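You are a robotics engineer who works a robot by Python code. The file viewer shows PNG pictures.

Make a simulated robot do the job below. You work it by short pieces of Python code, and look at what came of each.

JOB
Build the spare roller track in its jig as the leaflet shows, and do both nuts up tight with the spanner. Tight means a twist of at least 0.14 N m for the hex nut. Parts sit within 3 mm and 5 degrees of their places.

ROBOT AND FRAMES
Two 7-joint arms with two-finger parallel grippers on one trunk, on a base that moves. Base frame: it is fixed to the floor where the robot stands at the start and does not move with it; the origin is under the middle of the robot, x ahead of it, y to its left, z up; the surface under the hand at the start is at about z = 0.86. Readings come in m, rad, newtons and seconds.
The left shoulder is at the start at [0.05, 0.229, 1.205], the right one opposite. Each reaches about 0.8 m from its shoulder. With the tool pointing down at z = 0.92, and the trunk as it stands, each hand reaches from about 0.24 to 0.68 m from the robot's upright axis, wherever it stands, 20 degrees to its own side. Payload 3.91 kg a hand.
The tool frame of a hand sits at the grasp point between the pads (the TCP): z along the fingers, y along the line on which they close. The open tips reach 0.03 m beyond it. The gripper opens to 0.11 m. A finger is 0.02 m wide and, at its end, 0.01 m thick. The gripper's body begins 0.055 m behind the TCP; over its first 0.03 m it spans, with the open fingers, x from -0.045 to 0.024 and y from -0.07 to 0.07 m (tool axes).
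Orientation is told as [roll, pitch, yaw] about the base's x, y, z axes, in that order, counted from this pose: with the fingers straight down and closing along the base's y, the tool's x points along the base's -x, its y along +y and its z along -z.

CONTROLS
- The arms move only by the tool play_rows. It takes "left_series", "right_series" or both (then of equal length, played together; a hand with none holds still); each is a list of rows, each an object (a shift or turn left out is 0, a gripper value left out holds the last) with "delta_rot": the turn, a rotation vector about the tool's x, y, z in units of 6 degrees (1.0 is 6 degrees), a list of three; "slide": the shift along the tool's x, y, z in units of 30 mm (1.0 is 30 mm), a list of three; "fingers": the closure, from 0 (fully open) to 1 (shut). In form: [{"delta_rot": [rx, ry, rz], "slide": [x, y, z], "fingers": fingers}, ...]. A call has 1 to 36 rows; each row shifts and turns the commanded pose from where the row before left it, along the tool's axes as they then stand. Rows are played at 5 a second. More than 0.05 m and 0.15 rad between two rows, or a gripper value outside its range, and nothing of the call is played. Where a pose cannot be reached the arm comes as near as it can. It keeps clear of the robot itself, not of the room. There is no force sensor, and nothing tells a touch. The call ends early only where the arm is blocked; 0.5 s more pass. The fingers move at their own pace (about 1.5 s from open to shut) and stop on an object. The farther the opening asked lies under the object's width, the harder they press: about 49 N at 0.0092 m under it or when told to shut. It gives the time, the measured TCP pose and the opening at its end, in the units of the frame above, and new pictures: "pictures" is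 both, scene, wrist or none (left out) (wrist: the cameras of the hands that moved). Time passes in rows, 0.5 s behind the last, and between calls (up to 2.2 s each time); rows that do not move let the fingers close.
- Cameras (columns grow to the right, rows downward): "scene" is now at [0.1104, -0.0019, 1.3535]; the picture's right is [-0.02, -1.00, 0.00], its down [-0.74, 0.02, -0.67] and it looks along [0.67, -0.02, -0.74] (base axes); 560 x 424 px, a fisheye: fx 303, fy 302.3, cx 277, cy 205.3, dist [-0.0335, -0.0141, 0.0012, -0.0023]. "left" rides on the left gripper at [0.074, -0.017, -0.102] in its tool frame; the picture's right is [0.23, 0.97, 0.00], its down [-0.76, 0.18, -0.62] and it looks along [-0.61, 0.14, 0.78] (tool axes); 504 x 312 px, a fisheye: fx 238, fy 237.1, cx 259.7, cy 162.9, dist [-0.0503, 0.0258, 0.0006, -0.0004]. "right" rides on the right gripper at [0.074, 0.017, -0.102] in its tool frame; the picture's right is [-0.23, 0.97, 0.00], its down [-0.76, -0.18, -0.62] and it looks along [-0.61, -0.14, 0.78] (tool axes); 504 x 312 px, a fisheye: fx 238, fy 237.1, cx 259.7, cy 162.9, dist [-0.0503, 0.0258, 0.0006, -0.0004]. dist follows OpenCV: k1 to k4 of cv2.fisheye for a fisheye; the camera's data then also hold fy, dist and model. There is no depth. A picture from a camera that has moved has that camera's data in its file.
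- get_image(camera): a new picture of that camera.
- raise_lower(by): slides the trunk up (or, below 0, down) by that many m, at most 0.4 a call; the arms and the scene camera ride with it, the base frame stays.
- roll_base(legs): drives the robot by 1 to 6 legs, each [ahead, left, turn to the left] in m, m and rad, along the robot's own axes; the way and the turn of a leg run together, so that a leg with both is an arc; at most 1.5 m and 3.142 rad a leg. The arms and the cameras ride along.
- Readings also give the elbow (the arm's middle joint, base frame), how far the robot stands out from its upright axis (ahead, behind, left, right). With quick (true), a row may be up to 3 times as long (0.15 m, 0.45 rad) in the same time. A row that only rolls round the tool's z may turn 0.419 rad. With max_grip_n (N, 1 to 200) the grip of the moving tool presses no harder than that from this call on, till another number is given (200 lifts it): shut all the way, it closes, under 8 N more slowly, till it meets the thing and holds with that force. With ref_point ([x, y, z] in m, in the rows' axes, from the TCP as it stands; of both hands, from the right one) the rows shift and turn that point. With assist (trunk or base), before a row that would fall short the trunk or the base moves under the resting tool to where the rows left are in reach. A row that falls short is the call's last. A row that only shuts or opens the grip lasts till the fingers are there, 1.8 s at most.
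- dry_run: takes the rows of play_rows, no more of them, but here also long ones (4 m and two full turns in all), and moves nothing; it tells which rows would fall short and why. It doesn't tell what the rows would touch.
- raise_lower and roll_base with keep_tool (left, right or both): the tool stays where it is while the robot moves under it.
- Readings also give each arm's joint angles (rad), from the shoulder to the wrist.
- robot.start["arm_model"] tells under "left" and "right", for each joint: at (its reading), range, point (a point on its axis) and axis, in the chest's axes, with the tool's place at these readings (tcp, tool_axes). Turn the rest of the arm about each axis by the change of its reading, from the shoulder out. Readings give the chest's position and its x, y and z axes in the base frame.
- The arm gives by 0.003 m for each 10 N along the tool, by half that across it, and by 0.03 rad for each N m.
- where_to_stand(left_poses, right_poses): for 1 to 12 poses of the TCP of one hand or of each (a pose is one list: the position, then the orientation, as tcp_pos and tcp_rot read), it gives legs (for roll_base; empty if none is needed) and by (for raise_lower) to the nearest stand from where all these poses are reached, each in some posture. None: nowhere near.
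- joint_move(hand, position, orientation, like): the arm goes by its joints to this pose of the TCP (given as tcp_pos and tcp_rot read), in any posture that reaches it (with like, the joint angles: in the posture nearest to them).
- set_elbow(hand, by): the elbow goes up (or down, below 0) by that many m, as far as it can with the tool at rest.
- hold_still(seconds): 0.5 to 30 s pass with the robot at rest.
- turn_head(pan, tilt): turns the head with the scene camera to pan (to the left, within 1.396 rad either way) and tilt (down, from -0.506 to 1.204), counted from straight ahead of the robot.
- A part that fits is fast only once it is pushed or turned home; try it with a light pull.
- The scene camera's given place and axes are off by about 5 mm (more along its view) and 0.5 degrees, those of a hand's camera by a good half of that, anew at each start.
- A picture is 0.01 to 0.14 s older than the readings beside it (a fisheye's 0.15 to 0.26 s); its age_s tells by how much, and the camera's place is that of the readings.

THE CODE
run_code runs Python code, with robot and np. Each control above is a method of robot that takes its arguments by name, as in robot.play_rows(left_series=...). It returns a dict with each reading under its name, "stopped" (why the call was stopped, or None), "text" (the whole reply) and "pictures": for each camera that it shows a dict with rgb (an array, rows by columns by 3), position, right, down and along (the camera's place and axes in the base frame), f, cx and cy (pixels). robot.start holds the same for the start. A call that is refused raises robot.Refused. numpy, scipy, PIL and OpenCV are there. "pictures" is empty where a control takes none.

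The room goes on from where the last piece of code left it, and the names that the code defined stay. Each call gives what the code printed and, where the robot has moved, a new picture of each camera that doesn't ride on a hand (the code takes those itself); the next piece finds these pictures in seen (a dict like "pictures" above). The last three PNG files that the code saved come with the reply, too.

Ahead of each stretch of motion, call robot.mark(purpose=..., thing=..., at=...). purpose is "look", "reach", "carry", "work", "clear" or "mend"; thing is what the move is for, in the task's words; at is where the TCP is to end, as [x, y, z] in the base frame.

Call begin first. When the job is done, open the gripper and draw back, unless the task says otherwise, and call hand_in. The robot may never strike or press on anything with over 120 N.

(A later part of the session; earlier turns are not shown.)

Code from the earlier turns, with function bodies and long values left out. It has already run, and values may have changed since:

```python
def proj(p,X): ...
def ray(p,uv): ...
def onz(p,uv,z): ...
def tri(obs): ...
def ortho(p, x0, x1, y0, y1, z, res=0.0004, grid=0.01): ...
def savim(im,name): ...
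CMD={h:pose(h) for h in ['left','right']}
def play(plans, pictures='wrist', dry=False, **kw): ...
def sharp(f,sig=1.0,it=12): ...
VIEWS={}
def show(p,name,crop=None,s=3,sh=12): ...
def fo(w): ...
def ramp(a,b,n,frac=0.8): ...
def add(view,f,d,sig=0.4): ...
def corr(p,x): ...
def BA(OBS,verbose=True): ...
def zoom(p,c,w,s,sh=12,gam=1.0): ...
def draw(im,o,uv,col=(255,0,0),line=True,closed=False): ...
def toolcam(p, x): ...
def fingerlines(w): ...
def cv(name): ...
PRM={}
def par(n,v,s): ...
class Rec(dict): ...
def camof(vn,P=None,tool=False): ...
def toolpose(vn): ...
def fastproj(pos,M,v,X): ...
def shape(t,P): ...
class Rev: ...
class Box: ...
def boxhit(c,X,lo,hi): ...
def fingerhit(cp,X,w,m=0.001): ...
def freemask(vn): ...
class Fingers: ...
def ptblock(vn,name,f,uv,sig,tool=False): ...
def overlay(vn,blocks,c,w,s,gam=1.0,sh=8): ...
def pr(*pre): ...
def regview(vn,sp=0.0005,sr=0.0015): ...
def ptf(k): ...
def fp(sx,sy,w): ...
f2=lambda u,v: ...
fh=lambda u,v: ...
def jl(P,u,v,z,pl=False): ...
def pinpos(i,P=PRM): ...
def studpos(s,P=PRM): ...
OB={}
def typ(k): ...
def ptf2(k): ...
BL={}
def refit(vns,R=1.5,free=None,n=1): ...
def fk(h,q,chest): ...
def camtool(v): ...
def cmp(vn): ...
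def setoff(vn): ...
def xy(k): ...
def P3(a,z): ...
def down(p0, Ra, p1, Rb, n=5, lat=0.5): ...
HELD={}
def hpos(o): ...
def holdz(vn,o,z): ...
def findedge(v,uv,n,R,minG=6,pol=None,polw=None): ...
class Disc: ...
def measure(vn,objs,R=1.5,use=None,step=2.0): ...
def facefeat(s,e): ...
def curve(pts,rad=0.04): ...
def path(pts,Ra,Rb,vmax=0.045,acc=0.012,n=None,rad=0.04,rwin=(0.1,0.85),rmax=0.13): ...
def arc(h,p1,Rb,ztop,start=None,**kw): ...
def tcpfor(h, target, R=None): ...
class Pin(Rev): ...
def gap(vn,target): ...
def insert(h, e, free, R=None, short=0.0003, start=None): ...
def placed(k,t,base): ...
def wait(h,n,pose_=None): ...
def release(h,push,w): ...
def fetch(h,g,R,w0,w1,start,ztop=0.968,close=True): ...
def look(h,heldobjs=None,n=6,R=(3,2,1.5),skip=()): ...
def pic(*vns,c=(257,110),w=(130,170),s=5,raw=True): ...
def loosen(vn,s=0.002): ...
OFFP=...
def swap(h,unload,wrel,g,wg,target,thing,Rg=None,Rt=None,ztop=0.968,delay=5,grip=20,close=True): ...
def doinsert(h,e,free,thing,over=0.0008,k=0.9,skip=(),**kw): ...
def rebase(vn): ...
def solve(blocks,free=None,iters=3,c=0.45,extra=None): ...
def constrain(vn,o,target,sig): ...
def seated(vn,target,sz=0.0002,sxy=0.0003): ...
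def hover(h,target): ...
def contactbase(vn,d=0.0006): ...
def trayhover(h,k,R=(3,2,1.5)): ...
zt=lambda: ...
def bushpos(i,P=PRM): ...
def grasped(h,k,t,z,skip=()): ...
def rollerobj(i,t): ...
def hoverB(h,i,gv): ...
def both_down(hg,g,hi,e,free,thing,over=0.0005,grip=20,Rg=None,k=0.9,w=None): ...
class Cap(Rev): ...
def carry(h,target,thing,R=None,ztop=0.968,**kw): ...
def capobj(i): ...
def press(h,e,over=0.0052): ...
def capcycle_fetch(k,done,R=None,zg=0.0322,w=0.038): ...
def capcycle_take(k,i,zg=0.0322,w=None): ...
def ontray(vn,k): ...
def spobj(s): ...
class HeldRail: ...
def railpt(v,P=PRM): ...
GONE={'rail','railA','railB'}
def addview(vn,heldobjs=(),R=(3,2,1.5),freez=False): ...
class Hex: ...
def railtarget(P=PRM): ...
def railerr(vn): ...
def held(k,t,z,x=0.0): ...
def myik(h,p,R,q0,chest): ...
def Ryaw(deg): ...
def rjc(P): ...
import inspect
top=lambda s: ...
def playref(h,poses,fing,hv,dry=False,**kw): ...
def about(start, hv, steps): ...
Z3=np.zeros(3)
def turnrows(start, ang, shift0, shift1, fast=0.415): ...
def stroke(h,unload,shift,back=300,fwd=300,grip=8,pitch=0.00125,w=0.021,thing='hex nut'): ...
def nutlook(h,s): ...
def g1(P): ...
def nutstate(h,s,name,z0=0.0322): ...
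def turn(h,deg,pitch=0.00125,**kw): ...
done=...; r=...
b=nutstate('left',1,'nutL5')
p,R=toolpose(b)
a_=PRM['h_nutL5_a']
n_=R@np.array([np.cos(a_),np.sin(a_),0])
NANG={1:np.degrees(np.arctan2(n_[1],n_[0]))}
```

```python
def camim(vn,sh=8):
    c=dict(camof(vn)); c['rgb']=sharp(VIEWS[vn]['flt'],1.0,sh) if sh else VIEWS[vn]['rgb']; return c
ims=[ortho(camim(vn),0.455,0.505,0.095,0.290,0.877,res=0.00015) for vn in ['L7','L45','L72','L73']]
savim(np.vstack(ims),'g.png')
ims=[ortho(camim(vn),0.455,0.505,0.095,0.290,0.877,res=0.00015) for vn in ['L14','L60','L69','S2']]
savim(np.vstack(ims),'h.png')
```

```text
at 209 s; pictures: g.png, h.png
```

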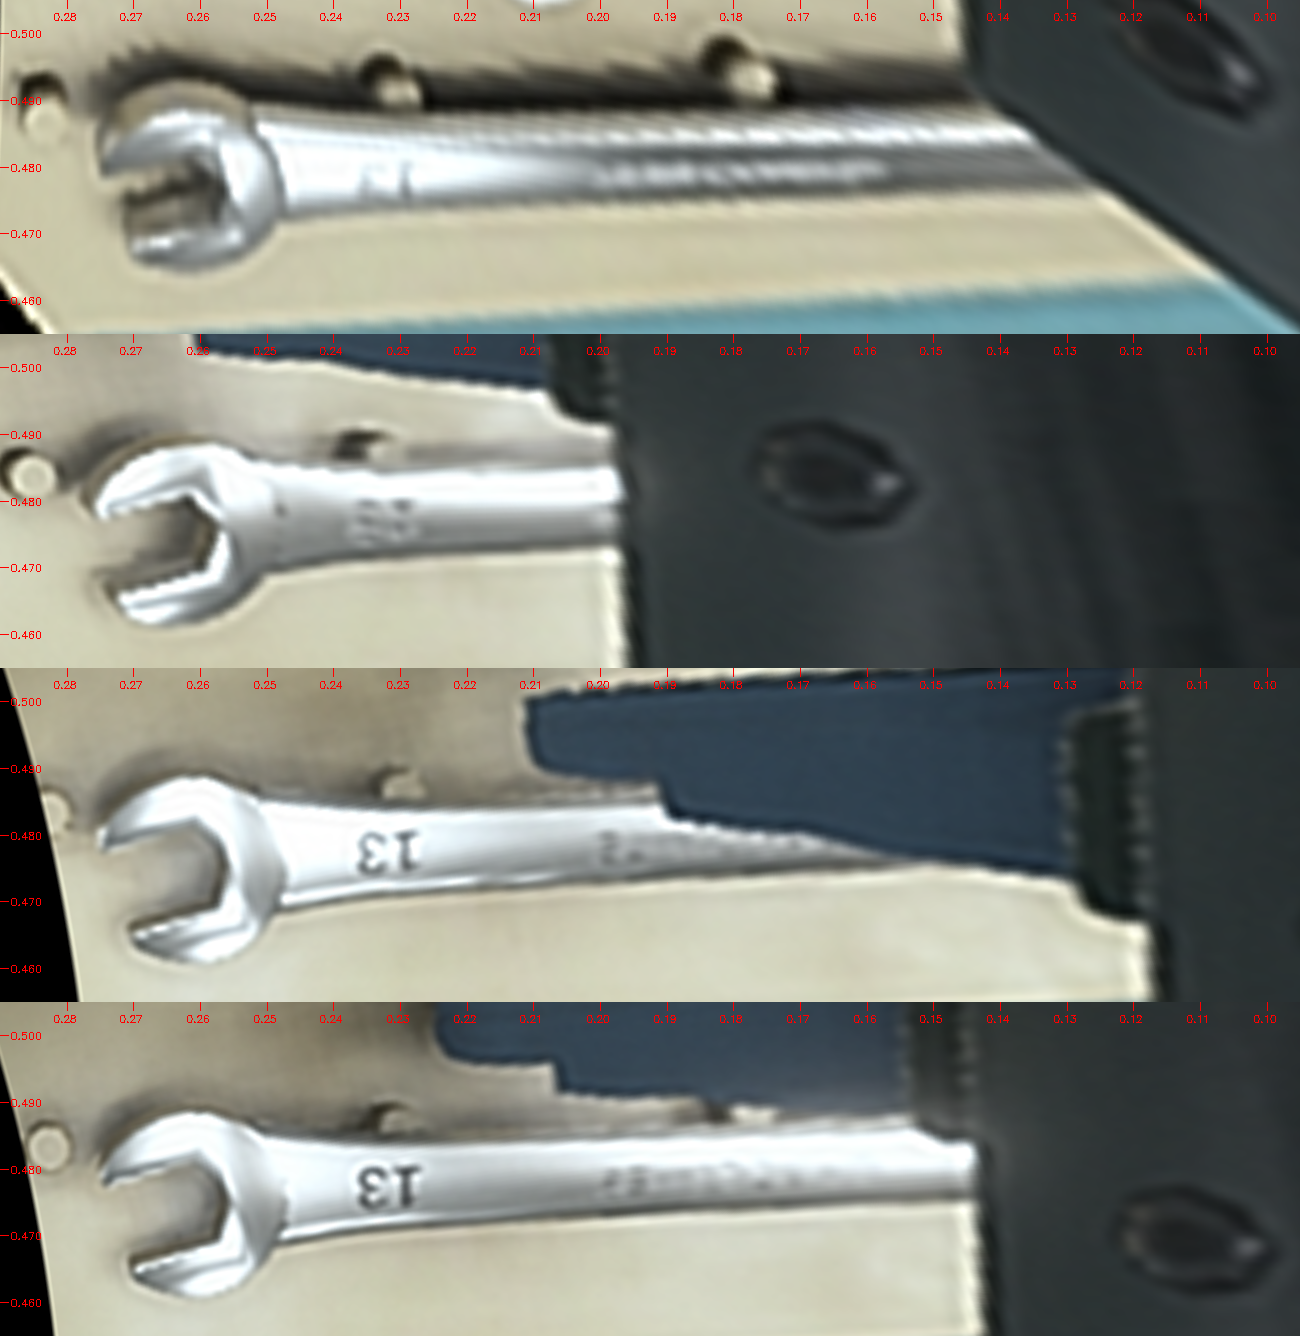

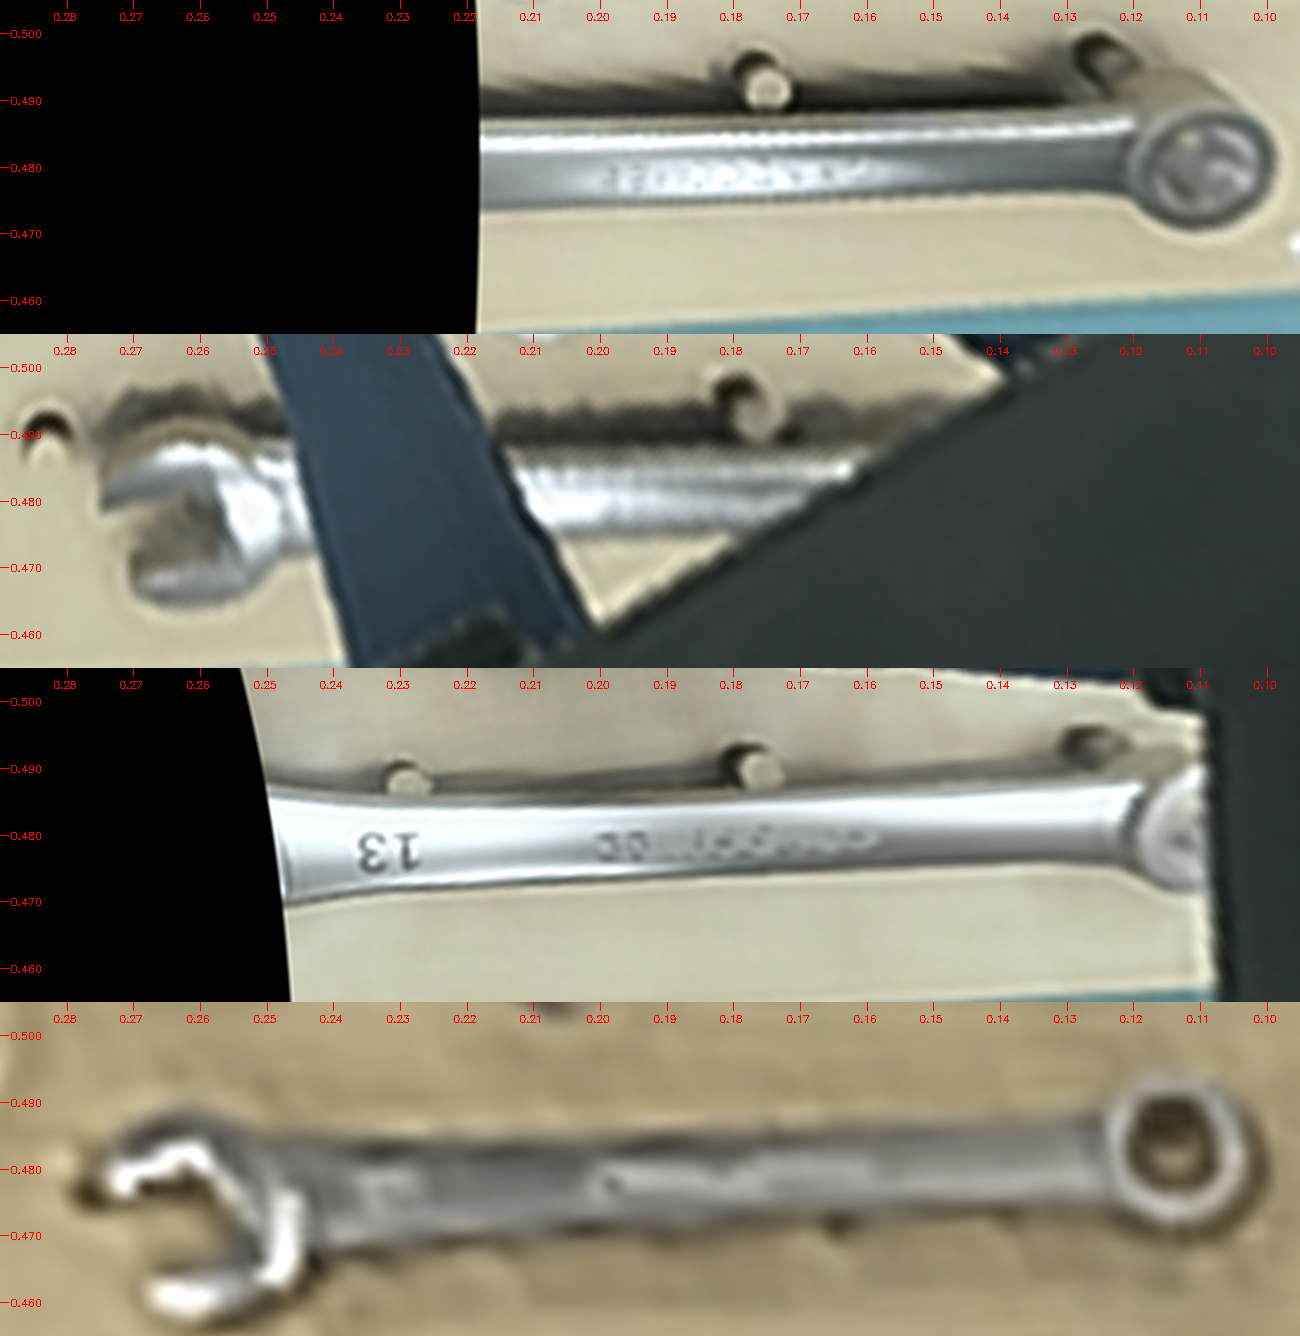

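```python
par('nutLJ_a',np.radians(NANG[1]),0.05); par('nutJ_z',0.022,0.0004)
OB['nutLJ']=Hex('nutLJ',lambda P:studposP(P,1)+np.array([0,0,P['nutJ_z']]),lambda P:P['nutLJ_a']) if 'studposP' in globals() else None
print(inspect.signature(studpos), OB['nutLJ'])
if OB['nutLJ'] is None: OB['nutLJ']=Hex('nutLJ',lambda P:studpos(1,P)+np.array([0,0,P['nutJ_z']]),lambda P:P['nutLJ_a'])
print(OB['nutLJ'].base(PRM))
print(CMD['right'][0]); a=trayhover('right','nutR'); cmp(a); pr('nutR')
print(np.degrees(np.arctan2(-CMD['right'][1][1,0],-CMD['right'][1][0,0])))
pic(a)
s=camof('S2')
for uv in [(50,205),(183,204),(43,97),(176,73)]: print(uv,onz(s,np.array([uv],float),0.86))
```

```text
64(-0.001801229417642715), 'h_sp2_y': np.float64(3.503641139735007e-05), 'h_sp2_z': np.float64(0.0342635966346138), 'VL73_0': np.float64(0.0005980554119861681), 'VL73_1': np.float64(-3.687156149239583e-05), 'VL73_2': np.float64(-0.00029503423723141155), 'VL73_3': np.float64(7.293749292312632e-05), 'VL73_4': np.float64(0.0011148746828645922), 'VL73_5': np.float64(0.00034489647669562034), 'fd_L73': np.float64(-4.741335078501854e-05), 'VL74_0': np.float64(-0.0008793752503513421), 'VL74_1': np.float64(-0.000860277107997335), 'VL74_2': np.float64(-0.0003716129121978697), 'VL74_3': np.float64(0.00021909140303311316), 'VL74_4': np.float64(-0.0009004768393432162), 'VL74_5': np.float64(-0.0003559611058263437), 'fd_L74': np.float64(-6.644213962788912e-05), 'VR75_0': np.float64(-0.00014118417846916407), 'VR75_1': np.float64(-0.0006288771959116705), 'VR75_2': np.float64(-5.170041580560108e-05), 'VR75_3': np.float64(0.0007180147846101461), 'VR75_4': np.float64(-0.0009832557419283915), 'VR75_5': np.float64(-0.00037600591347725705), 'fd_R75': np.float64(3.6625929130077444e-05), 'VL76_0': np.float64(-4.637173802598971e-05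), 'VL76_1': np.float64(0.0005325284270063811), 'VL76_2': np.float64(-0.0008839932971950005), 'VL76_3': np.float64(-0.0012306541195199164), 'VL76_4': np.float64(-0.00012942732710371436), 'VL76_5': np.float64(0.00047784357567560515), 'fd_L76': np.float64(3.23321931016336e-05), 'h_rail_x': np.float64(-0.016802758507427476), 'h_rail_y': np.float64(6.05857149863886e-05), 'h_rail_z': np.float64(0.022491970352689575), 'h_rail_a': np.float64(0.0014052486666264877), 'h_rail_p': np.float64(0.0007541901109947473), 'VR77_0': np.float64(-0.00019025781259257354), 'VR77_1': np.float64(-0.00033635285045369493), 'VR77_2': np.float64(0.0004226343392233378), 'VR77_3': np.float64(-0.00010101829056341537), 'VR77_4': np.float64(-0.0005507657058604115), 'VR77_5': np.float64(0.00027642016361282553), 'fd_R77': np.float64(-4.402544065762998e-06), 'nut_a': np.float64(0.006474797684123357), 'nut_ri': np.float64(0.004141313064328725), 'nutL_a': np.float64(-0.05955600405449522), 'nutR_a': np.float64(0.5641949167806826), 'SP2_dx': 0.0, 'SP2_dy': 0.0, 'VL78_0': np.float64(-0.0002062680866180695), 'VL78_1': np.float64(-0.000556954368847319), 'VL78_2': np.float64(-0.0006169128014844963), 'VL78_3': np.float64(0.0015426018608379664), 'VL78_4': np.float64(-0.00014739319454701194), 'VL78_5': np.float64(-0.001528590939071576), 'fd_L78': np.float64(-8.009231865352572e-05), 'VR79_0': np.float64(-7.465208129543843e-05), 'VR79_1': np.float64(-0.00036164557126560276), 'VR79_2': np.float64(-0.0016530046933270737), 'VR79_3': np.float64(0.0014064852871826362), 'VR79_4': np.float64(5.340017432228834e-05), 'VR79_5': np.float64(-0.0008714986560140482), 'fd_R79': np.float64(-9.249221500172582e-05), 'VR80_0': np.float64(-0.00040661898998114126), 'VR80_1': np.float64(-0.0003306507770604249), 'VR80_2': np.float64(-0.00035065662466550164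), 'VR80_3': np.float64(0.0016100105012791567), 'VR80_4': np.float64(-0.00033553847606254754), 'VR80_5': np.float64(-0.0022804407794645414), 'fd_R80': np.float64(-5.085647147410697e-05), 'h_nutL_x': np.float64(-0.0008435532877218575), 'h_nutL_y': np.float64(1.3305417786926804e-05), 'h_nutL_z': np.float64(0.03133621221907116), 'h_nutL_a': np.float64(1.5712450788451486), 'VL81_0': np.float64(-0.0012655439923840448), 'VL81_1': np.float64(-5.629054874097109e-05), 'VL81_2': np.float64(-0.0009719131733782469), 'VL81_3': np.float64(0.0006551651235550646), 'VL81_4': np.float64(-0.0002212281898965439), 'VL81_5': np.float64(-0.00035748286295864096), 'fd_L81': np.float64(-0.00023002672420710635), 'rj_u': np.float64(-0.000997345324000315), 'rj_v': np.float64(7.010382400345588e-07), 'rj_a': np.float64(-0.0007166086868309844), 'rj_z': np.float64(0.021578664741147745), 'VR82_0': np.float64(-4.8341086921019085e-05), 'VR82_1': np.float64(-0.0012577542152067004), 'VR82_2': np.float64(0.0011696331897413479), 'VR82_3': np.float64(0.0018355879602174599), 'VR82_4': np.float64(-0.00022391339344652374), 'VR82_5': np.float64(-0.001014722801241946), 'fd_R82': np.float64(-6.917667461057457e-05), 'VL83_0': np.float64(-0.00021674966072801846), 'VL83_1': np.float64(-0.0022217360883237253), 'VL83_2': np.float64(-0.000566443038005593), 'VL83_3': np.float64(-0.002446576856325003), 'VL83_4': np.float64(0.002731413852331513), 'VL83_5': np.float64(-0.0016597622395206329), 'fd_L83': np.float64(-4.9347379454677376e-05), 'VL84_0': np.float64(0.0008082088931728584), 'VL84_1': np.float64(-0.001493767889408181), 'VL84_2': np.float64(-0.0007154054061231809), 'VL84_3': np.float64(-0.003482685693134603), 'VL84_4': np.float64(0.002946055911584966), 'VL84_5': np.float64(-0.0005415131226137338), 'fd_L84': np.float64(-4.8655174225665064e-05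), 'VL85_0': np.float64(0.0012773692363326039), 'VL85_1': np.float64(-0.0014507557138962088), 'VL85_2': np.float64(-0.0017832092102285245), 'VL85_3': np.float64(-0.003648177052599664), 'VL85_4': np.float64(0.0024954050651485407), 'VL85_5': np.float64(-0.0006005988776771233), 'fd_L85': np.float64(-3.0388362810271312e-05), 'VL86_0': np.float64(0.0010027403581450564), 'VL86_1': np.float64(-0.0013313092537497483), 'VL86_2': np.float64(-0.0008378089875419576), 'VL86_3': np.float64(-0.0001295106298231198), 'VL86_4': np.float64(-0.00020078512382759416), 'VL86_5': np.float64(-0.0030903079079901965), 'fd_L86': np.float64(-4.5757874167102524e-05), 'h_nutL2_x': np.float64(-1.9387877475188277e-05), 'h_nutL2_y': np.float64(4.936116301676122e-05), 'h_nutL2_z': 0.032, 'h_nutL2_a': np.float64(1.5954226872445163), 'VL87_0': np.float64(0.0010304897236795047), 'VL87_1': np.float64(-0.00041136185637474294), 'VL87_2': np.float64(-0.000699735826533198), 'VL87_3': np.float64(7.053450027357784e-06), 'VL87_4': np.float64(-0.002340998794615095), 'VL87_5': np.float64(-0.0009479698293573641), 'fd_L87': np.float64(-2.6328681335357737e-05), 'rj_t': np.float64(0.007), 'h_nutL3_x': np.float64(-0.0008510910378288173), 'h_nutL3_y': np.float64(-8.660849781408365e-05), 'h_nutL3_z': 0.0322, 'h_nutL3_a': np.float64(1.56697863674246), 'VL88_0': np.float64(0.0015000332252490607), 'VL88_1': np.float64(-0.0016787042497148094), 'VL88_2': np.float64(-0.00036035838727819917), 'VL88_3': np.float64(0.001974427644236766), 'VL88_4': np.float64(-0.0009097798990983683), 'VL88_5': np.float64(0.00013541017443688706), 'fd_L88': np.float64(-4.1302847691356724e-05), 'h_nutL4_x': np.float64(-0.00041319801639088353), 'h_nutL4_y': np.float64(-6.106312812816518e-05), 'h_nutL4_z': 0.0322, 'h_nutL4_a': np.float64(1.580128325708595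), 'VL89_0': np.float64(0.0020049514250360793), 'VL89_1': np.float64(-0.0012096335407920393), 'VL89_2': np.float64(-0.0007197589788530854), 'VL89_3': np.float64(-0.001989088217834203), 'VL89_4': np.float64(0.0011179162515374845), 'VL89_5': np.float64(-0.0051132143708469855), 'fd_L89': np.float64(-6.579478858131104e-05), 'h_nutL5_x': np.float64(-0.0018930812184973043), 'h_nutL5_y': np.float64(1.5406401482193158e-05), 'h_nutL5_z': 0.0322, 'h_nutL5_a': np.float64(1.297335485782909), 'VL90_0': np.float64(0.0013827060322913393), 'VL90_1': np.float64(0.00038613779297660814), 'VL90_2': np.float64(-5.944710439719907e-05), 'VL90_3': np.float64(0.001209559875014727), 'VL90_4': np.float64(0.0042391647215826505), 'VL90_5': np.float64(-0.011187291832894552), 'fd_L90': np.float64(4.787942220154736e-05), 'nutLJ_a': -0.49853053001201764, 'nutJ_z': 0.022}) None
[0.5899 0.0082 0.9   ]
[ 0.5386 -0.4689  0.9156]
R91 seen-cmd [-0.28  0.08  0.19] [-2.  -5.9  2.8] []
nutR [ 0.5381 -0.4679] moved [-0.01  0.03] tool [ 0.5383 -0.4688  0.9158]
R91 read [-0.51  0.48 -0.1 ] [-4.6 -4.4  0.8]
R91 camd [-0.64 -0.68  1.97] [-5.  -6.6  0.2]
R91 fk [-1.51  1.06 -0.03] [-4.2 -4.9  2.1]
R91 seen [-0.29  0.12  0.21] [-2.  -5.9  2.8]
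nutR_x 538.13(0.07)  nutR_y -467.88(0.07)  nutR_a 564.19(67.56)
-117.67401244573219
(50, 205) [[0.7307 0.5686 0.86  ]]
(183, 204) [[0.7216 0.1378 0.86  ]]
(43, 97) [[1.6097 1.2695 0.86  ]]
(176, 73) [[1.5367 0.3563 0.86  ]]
at 209 s; pictures: g.png
```

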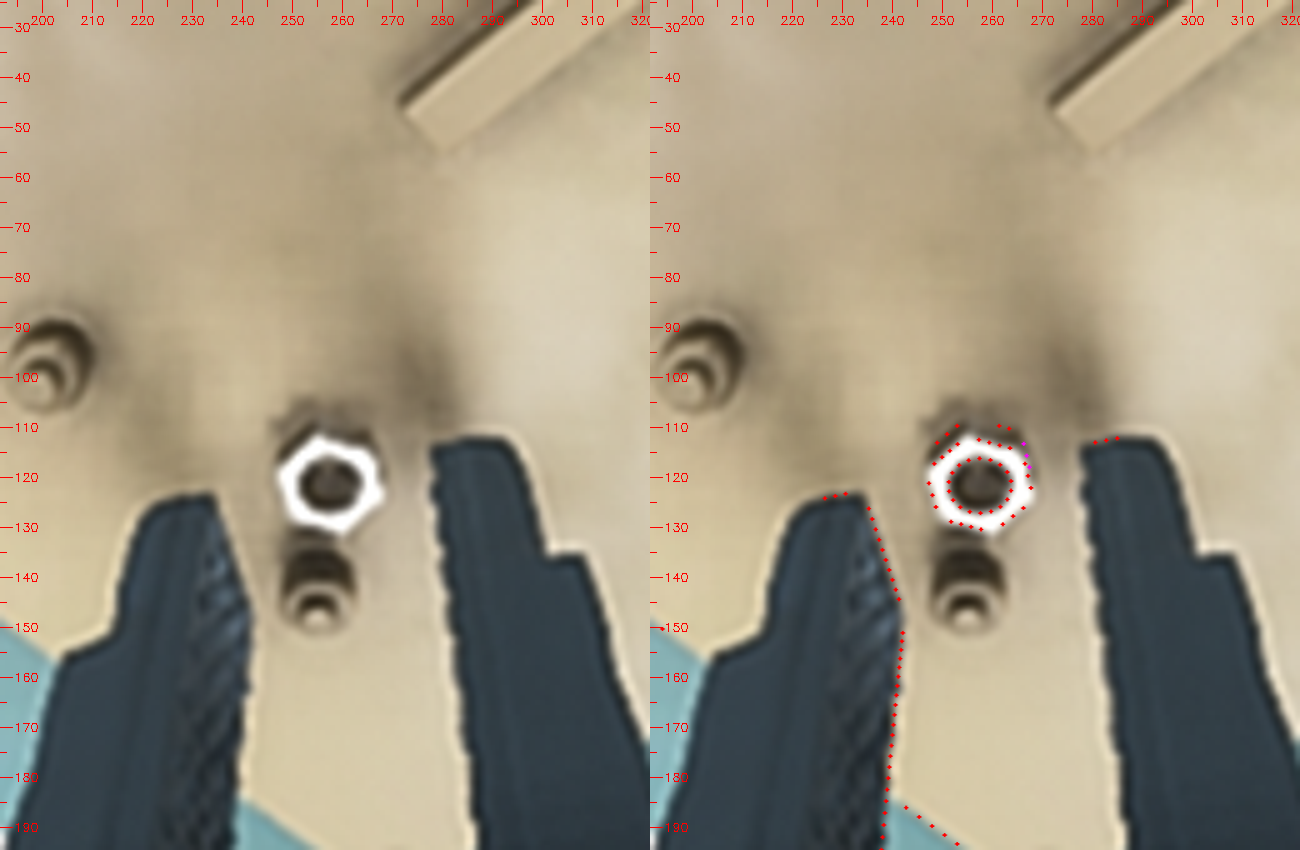

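```python
RS=Ryaw(-88.2); gS=np.array([0.4795,0.208,zt()+0.031+0.017])
pl,Rl=CMD['left']
A=[(pl,Rl)]*2; FA=[fo(0.026),None]
B=arc('left',gS-OFFP['left']['tray'],RS,0.968,start=A[-1],rad=0.035)
pr_,Rr=CMD['right']; g=P3(xy('nutR'),zt()+0.0315)+Rr@np.array([0.0007,0,0])
g[:2]=pr_[:2]+0.9*(g[:2]-pr_[:2])
C=down(pr_,Rr,g,Rr,4); n=len(A)+len(B)+2
C=C+[C[-1]]*(n-len(C)); FC=[None]*5+[1.0]+[None]*(n-6)
plan={'left':(A+B+[B[-1]]*2,FA+[None]*(len(B)+2)),'right':(C,FC)}
d=play(plan,dry=True); assert 'every row' in d['text']; print(n,OFFP)
robot.mark(purpose='reach',thing='second hex nut, and the spanner',at=g.tolist())
r=play(plan,pictures=None,max_grip_n=20)
HELD['left']=None
GONE.add('nutR'); o_=OB['nutR']; a=grasped('right','nutR','nut',0.0315); OB['nutR']=o_
b=look('left',[])
pic(a); savim(zoom(VIEWS[b],(252,110),(300,220),4,sh=8)[0],'h.png')
```

```text
every row is in reach
15 {'left': {'tray': array([0., 0., 0.]), 'jig': array([0., 0., 0.])}, 'right': {'tray': array([0., 0., 0.]), 'jig': array([0., 0., 0.])}}
left t 211.6 at [0.4791 0.209  0.9161] rot [ 0.003  0.    -1.536] err mm [-0.4  1.   0.1] rerr [ 0.    -0.003  0.003] open 0.0253 q [1.41, 1.23, -1.758, 2.264, 1.307, -1.346, -0.469]
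right t 211.6 at [ 0.5375 -0.4649  0.9003] rot [ 0.006 -0.002 -2.051] err mm [-0.9  2.5  0.8] rerr [-0.005 -0.004  0.003] open 0.0124 q [1.311, 1.377, -1.641, 1.869, -1.724, 1.272, -0.572]
R92 seen-cmd [-0.46  1.79  0.25] [-1.7 -6.   2.8] [('h_nutR', array([-1.19, -0.07, 31.5 ]))]
grasped nutR [-1.12 -0.05 31.36] world [ 0.5373 -0.4672  0.8679] before [ 0.5381 -0.4679]
L93 seen-cmd [-0.56  1.   -0.47] [-3.1 -2.5  4.4] []
at 212 s; pictures: scene, g.png, h.png
```

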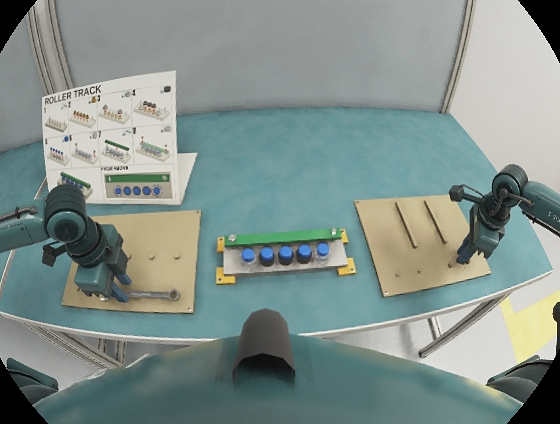

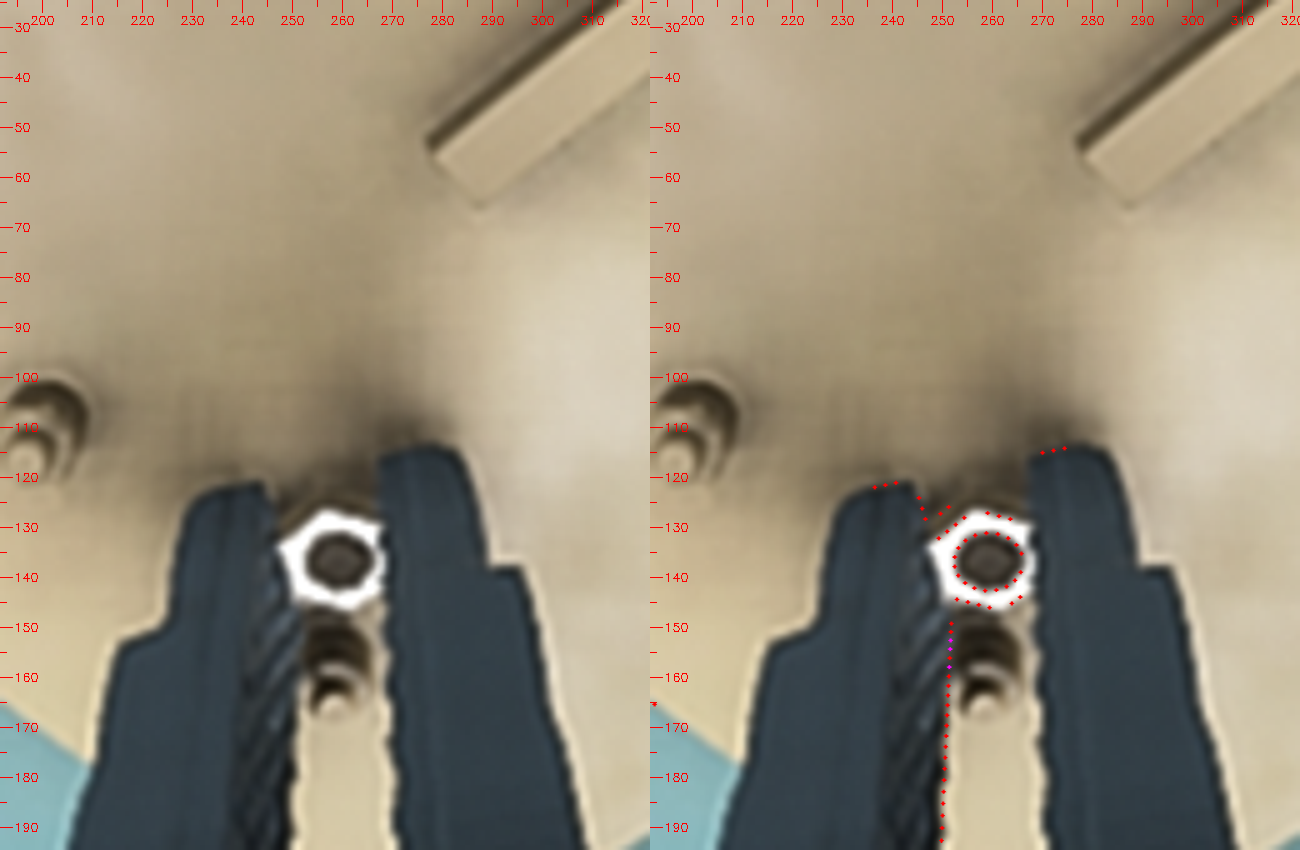

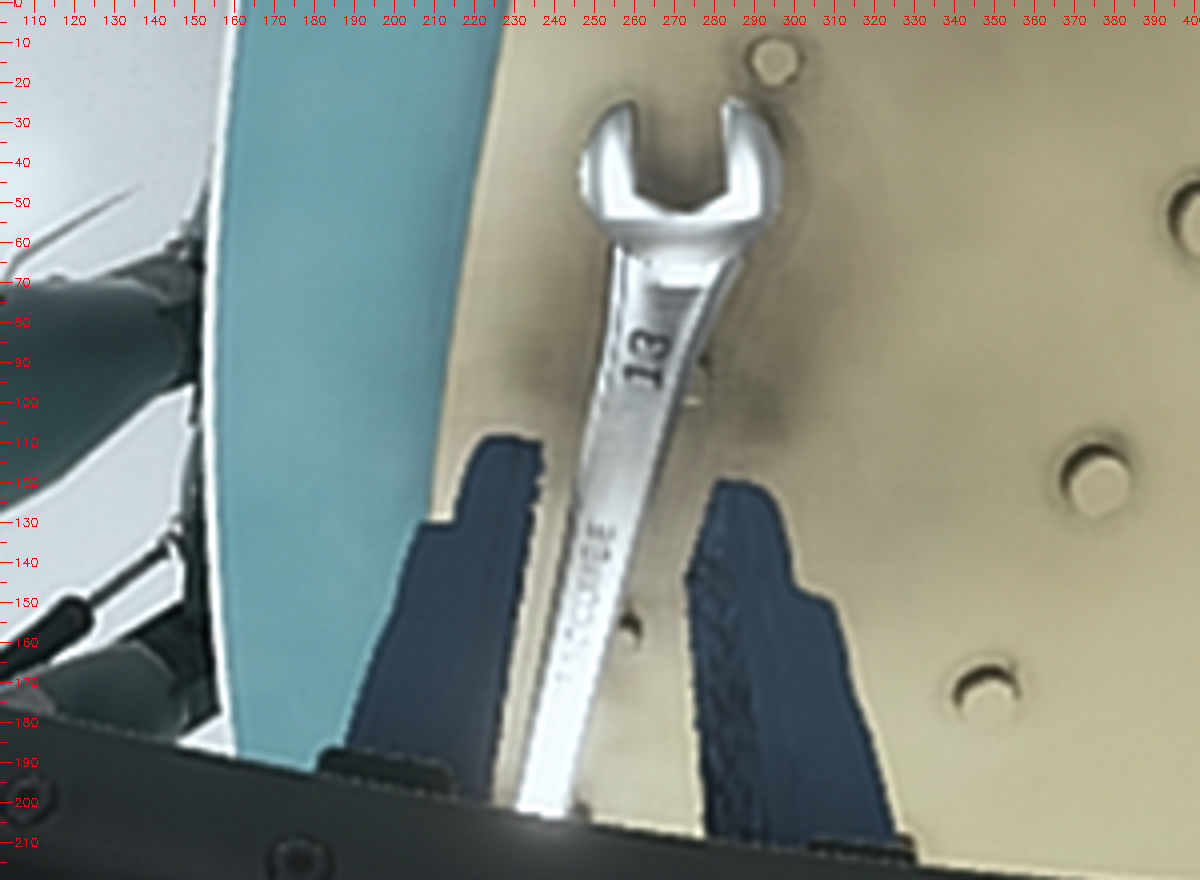

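```python
RN=Ryaw(23)
t=tcpfor('right',top(-1)+[0,0,0.005],RN); c=arc('right',t,RN,0.968,rmax=0.145,rwin=(0.12,0.92)); c+=[c[-1]]*2; print(len(c))
for q in c: print(q[0].round(3), round(np.degrees(np.arctan2(-q[1][1,0],-q[1][0,0]))),end=' | ')
d=play({'right':(c,None)},dry=True)
```

```text
29
[ 0.538 -0.466  0.902] -118 | [ 0.538 -0.466  0.909] -118 | [ 0.538 -0.466  0.92 ] -118 | [ 0.538 -0.466  0.936] -115 | [ 0.539 -0.462  0.95 ] -111 | [ 0.541 -0.452  0.962] -106 | [ 0.544 -0.438  0.967] -100 | [ 0.547 -0.423  0.968] -93 | [ 0.55  -0.408  0.968] -87 | [ 0.554 -0.392  0.968] -79 | [ 0.557 -0.377  0.968] -72 | [ 0.56  -0.362  0.968] -64 | [ 0.563 -0.347  0.968] -56 | [ 0.567 -0.332  0.968] -48 | [ 0.57  -0.317  0.968] -40 | [ 0.573 -0.302  0.968] -31 | [ 0.576 -0.287  0.968] -24 | [ 0.58  -0.271  0.968] -16 | [ 0.583 -0.256  0.968] -9 | [ 0.586 -0.241  0.968] -2 | [ 0.59  -0.226  0.968] 5 | [ 0.593 -0.211  0.968] 10 | [ 0.596 -0.196  0.965] 16 | [ 0.598 -0.186  0.96 ] 20 | [ 0.599 -0.182  0.953] 23 | [ 0.599 -0.182  0.947] 23 | [ 0.599 -0.182  0.945] 23 | [ 0.599 -0.182  0.945] 23 | [ 0.599 -0.182  0.945] 23 | every row is in reach
at 212 s; pictures: scene
```

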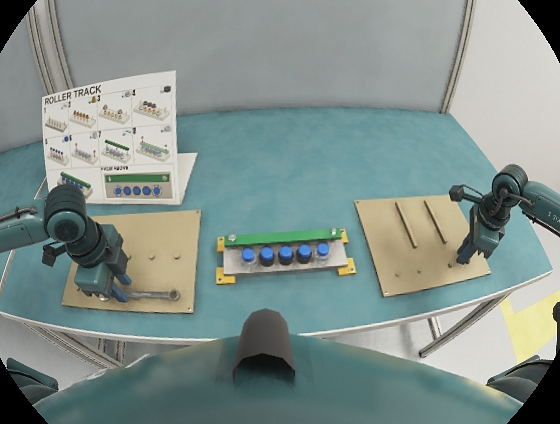

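```python
robot.mark(purpose='carry',thing='hex nut to the right stud',at=t.tolist())
r=play({'right':(c,None)},pictures=None)
a,e=hover('right',top(-1)); cmp(a)
savim(overlay(a,BL[a],(252,130),(500,260),3),'g.png')
savim(np.hstack([zoom(VIEWS[a],(257,125),(50,60),14,sh=8)[0],overlay(a,BL[a],(257,125),(50,60),14)]),'h.png')
```

```text
right t 217.8 at [ 0.599  -0.1823  0.9444] rot [-0.003 -0.006  0.4  ] err mm [ 0.  -0.1 -1. ] rerr [-0.    -0.007 -0.001] open 0.0124 q [1.435, 0.613, -1.606, 1.78, -1.709, 1.48, -2.367]
R94 seen-cmd [-1.36 -1.38 -1.12] [ 1.3 -6.9 -0. ] [('h_nutR', array([-0.99, -0.18, 31.36]))]
R94 held base [ 0.5988 -0.1833  0.9129] target [ 0.6    -0.1818  0.909 ] to go mm [ 1.21  1.51 -3.88]
R94 read [ 0.01 -0.12 -0.98] [-0.4 -6.7 -1.4]
R94 camd [ 0.3  -0.23 -1.02] [ 0.4 -7.4  1.2]
R94 fk [-0.76 -0.43 -1.5 ] [ 1.  -6.5  0.1]
R94 seen [-1.36 -1.38 -1.12] [ 1.3 -6.9 -0. ]
at 218 s; pictures: scene, g.png, h.png
```

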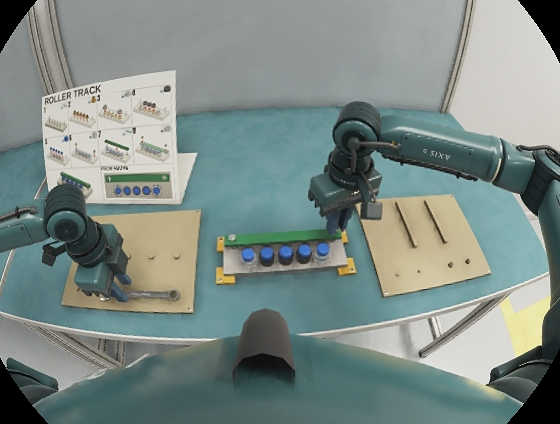

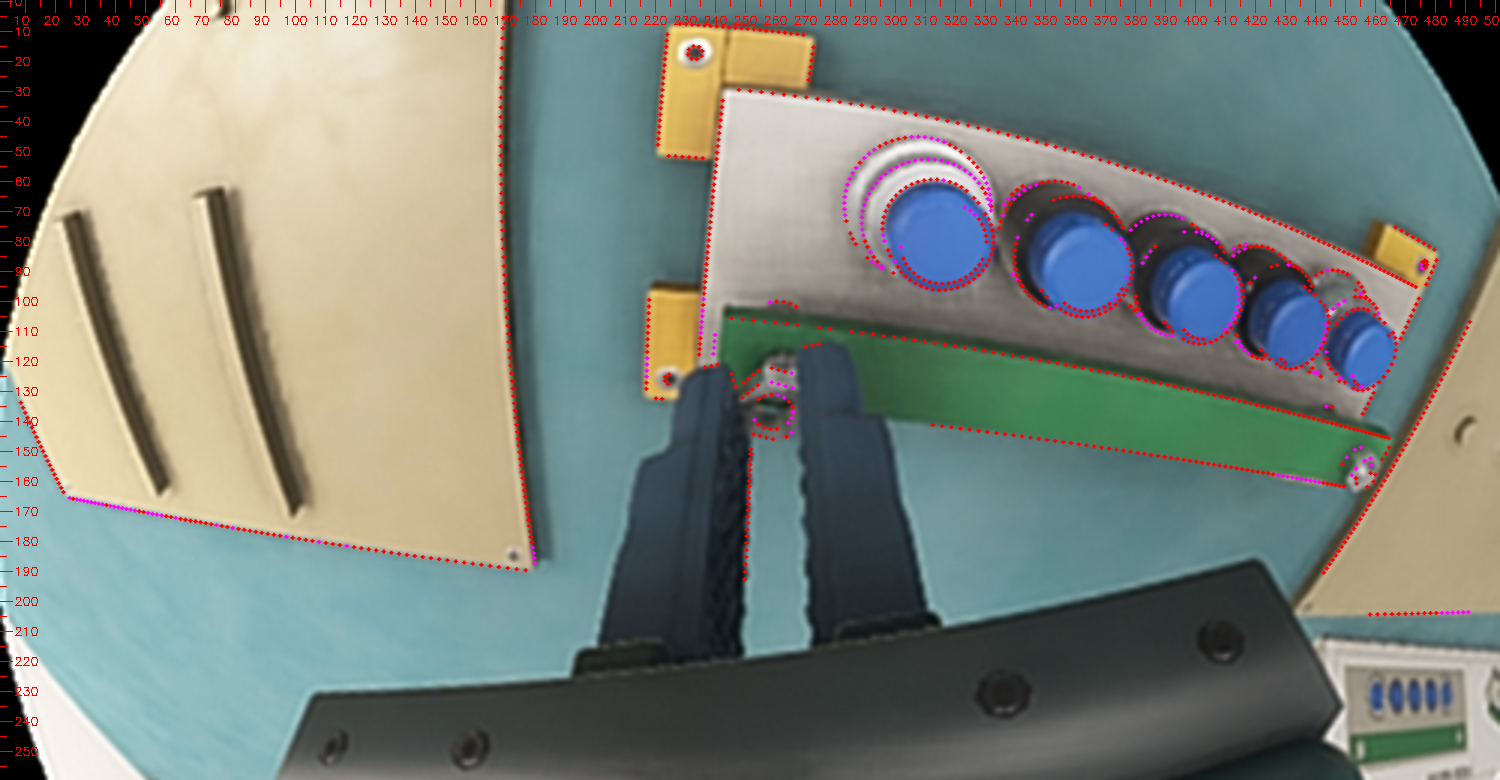

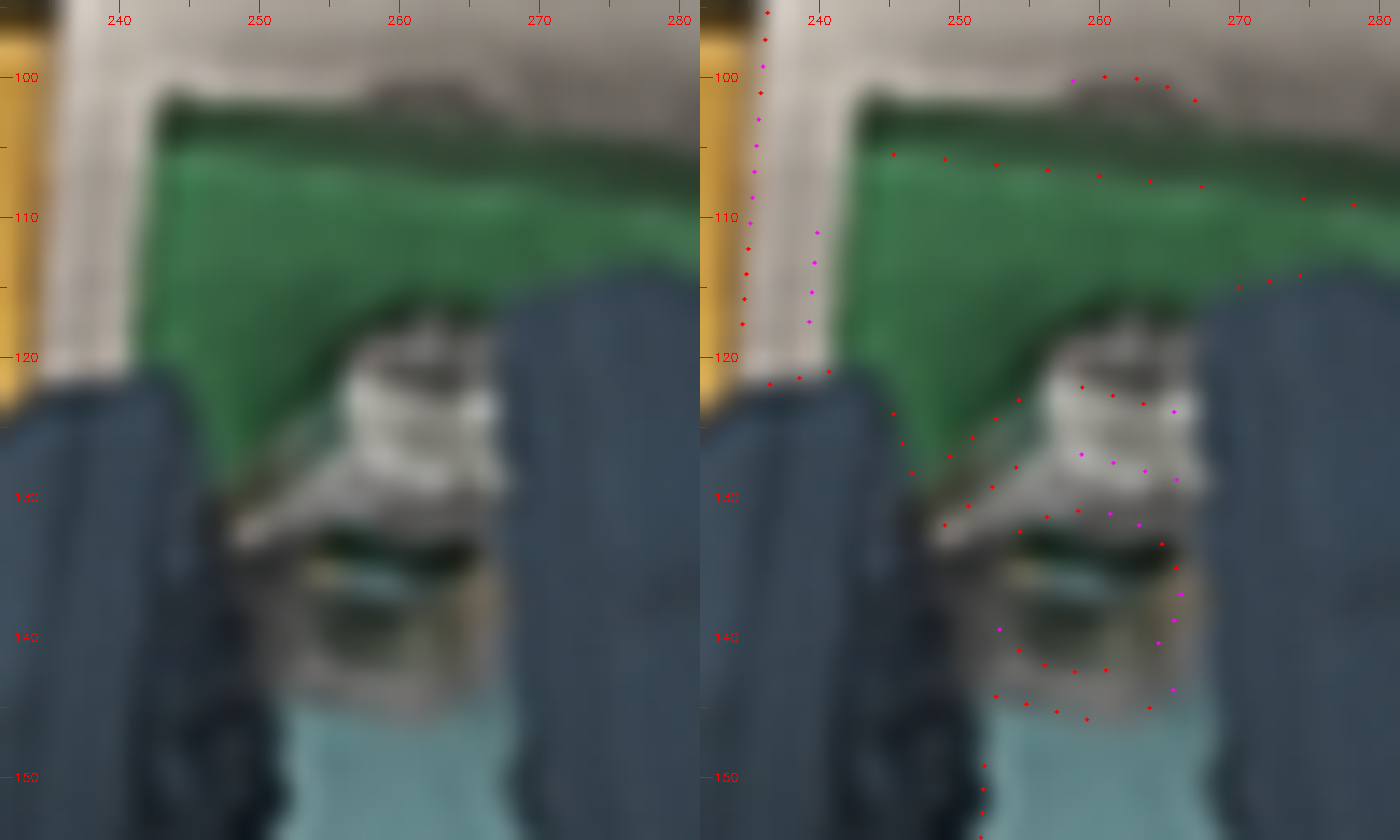

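```python
pa,Ra=CMD['right']; l=np.array([e[0]*0.92,e[1]*0.92,0])
ps=[(pa+l*0.9+[0,0,-0.001],Ra),(pa+l+[0,0,-0.0025],Ra),(pa+l+[0,0,-0.0045],Ra),(pa+l+[0,0,e[2]-0.003],Ra)]
ps+=[ps[-1]]*2
robot.mark(purpose='carry',thing='hex nut onto the right stud',at=ps[-1][0].tolist())
r=play({'right':(ps,None)},pictures=None)
a=look('right'); e=gap(a,top(-1)); cmp(a)
savim(np.hstack([zoom(VIEWS[a],(257,125),(50,60),14,sh=8)[0],overlay(a,BL[a],(257,125),(50,60),14)]),'h.png')
```

```text
right t 219.1 at [ 0.5998 -0.1804  0.9373] rot [-0.003 -0.006  0.4  ] err mm [ 1.1  1.8 -0.1] rerr [-0.    -0.007 -0.001] open 0.0124 q [1.426, 0.602, -1.613, 1.766, -1.719, 1.471, -2.368]
R95 seen-cmd [0.86 0.55 0.64] [ 0.4 -6.8 -1.2] [('h_nutR', array([-0.81,  0.04, 31.36]))]
R95 held base [ 0.6006 -0.1812  0.9067] target [ 0.6    -0.1818  0.909 ] to go mm [-0.51 -0.53  2.36]
R95 read [ 1.05  1.77 -0.07] [-0.4 -6.7 -1.4]
R95 camd [1.56 2.44 1.68] [-1.2 -6.2 -0.9]
R95 fk [1.   1.66 0.4 ] [-0.9 -6.7  0. ]
R95 seen [0.86 0.55 0.64] [ 0.4 -6.8 -1.2]
at 219 s; pictures: scene, h.png
```

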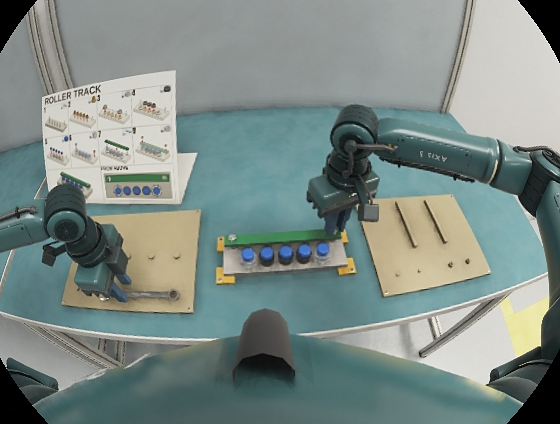

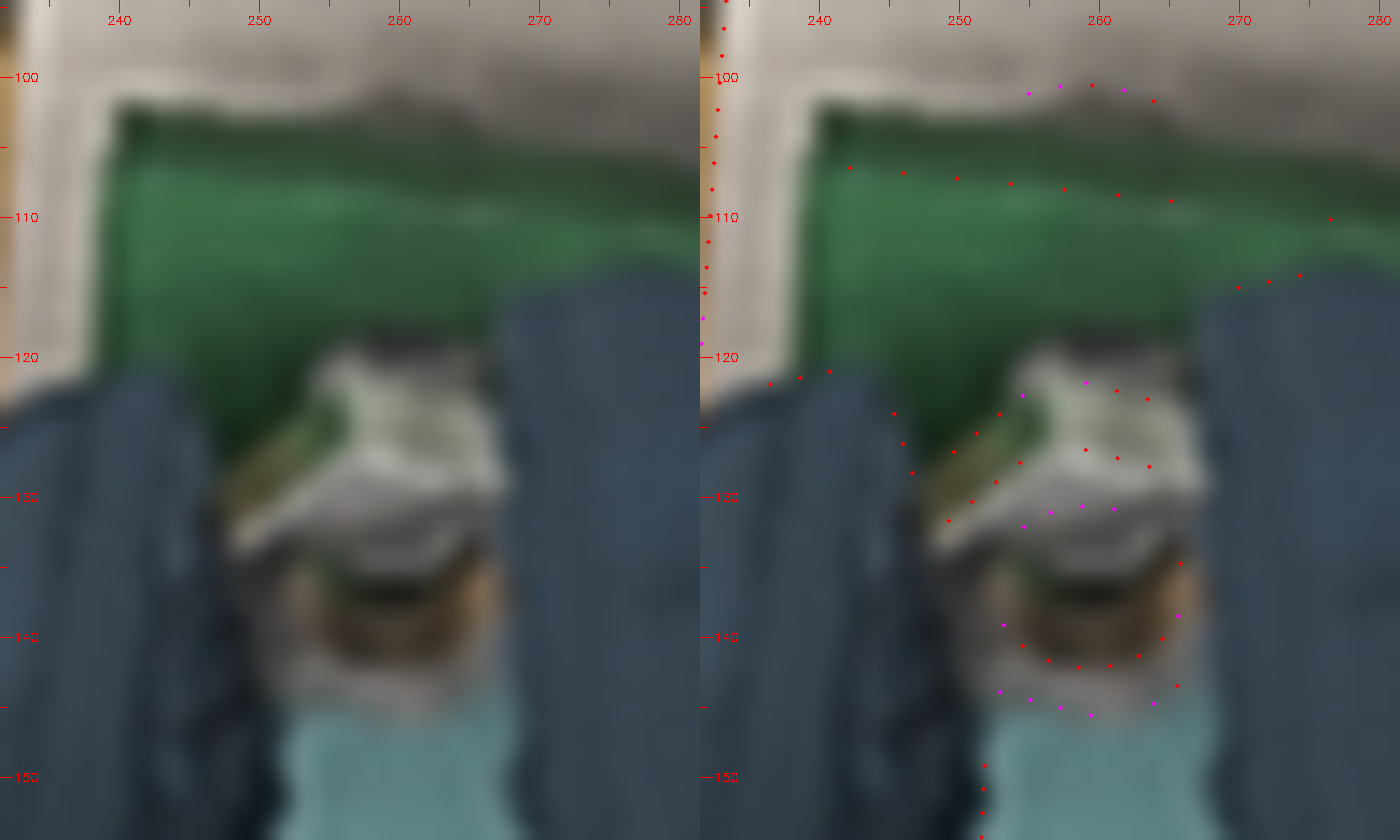

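```python
pa,Ra=CMD['right']; hv=np.array([-0.0009,0,0]); l=np.array([-0.0004,-0.0004,0])
ps=[(pa+l+[0,0,-0.0014],Ra),(pa+l+[0,0,-0.0027],Ra)]
tot=np.radians(300); rest=tot-0.29-0.145
steps=[(0.145,-0.0006),(0.145,-0.0006)]+[(rest/12,0)]*12+[(0.145,-0.0005)]+[(0,0)]*2
ps+=about(ps[-1],hv,steps); print(rest/12)
d=playref('right',ps,None,hv,dry=True); assert 'every row' in d['text']
robot.mark(purpose='work',thing='hex nut on the right stud',at=ps[-1][0].tolist())
r=playref('right',ps,None,hv)
a=look('right'); gap(a,top(-1)); cmp(a)
savim(overlay(a,BL[a],(252,130),(500,260),3),'g.png')
savim(np.hstack([zoom(VIEWS[a],(257,125),(50,60),14,sh=8)[0],overlay(a,BL[a],(257,125),(50,60),14)]),'h.png')
```

```text
0.40008231299858243
every row is in reach
right t 223.0 at [ 0.6006 -0.1806  0.933 ] err mm [1.5 2.5 0. ] rerr [-0.    -0.003 -0.001] open 0.0124 q [1.164, 0.579, -1.293, 1.761, -1.897, 1.672, 2.812] chest [0.1513, -0.0605, 1.2004]
R96 seen-cmd [0.68 1.21 1.21] [-1.9 -7.1  1. ] [('h_nutR', array([-0.79,  0.31, 31.36]))]
R96 held base [ 0.5998 -0.1811  0.9028] target [ 0.6    -0.1818  0.909 ] to go mm [ 0.29 -0.64  6.2 ]
R96 read [1.54 2.51 0.03] [-0.4 -3.  -0.6]
R96 camd [1.35 1.83 2.29] [ 1.  -3.6 -2.2]
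R96 fk [1.28 1.43 1.03] [ 2.9 -3.8 -1.1]
R96 seen [0.68 1.21 1.21] [-1.9 -7.1  1. ]
at 223 s; pictures: scene, g.png, h.png
```

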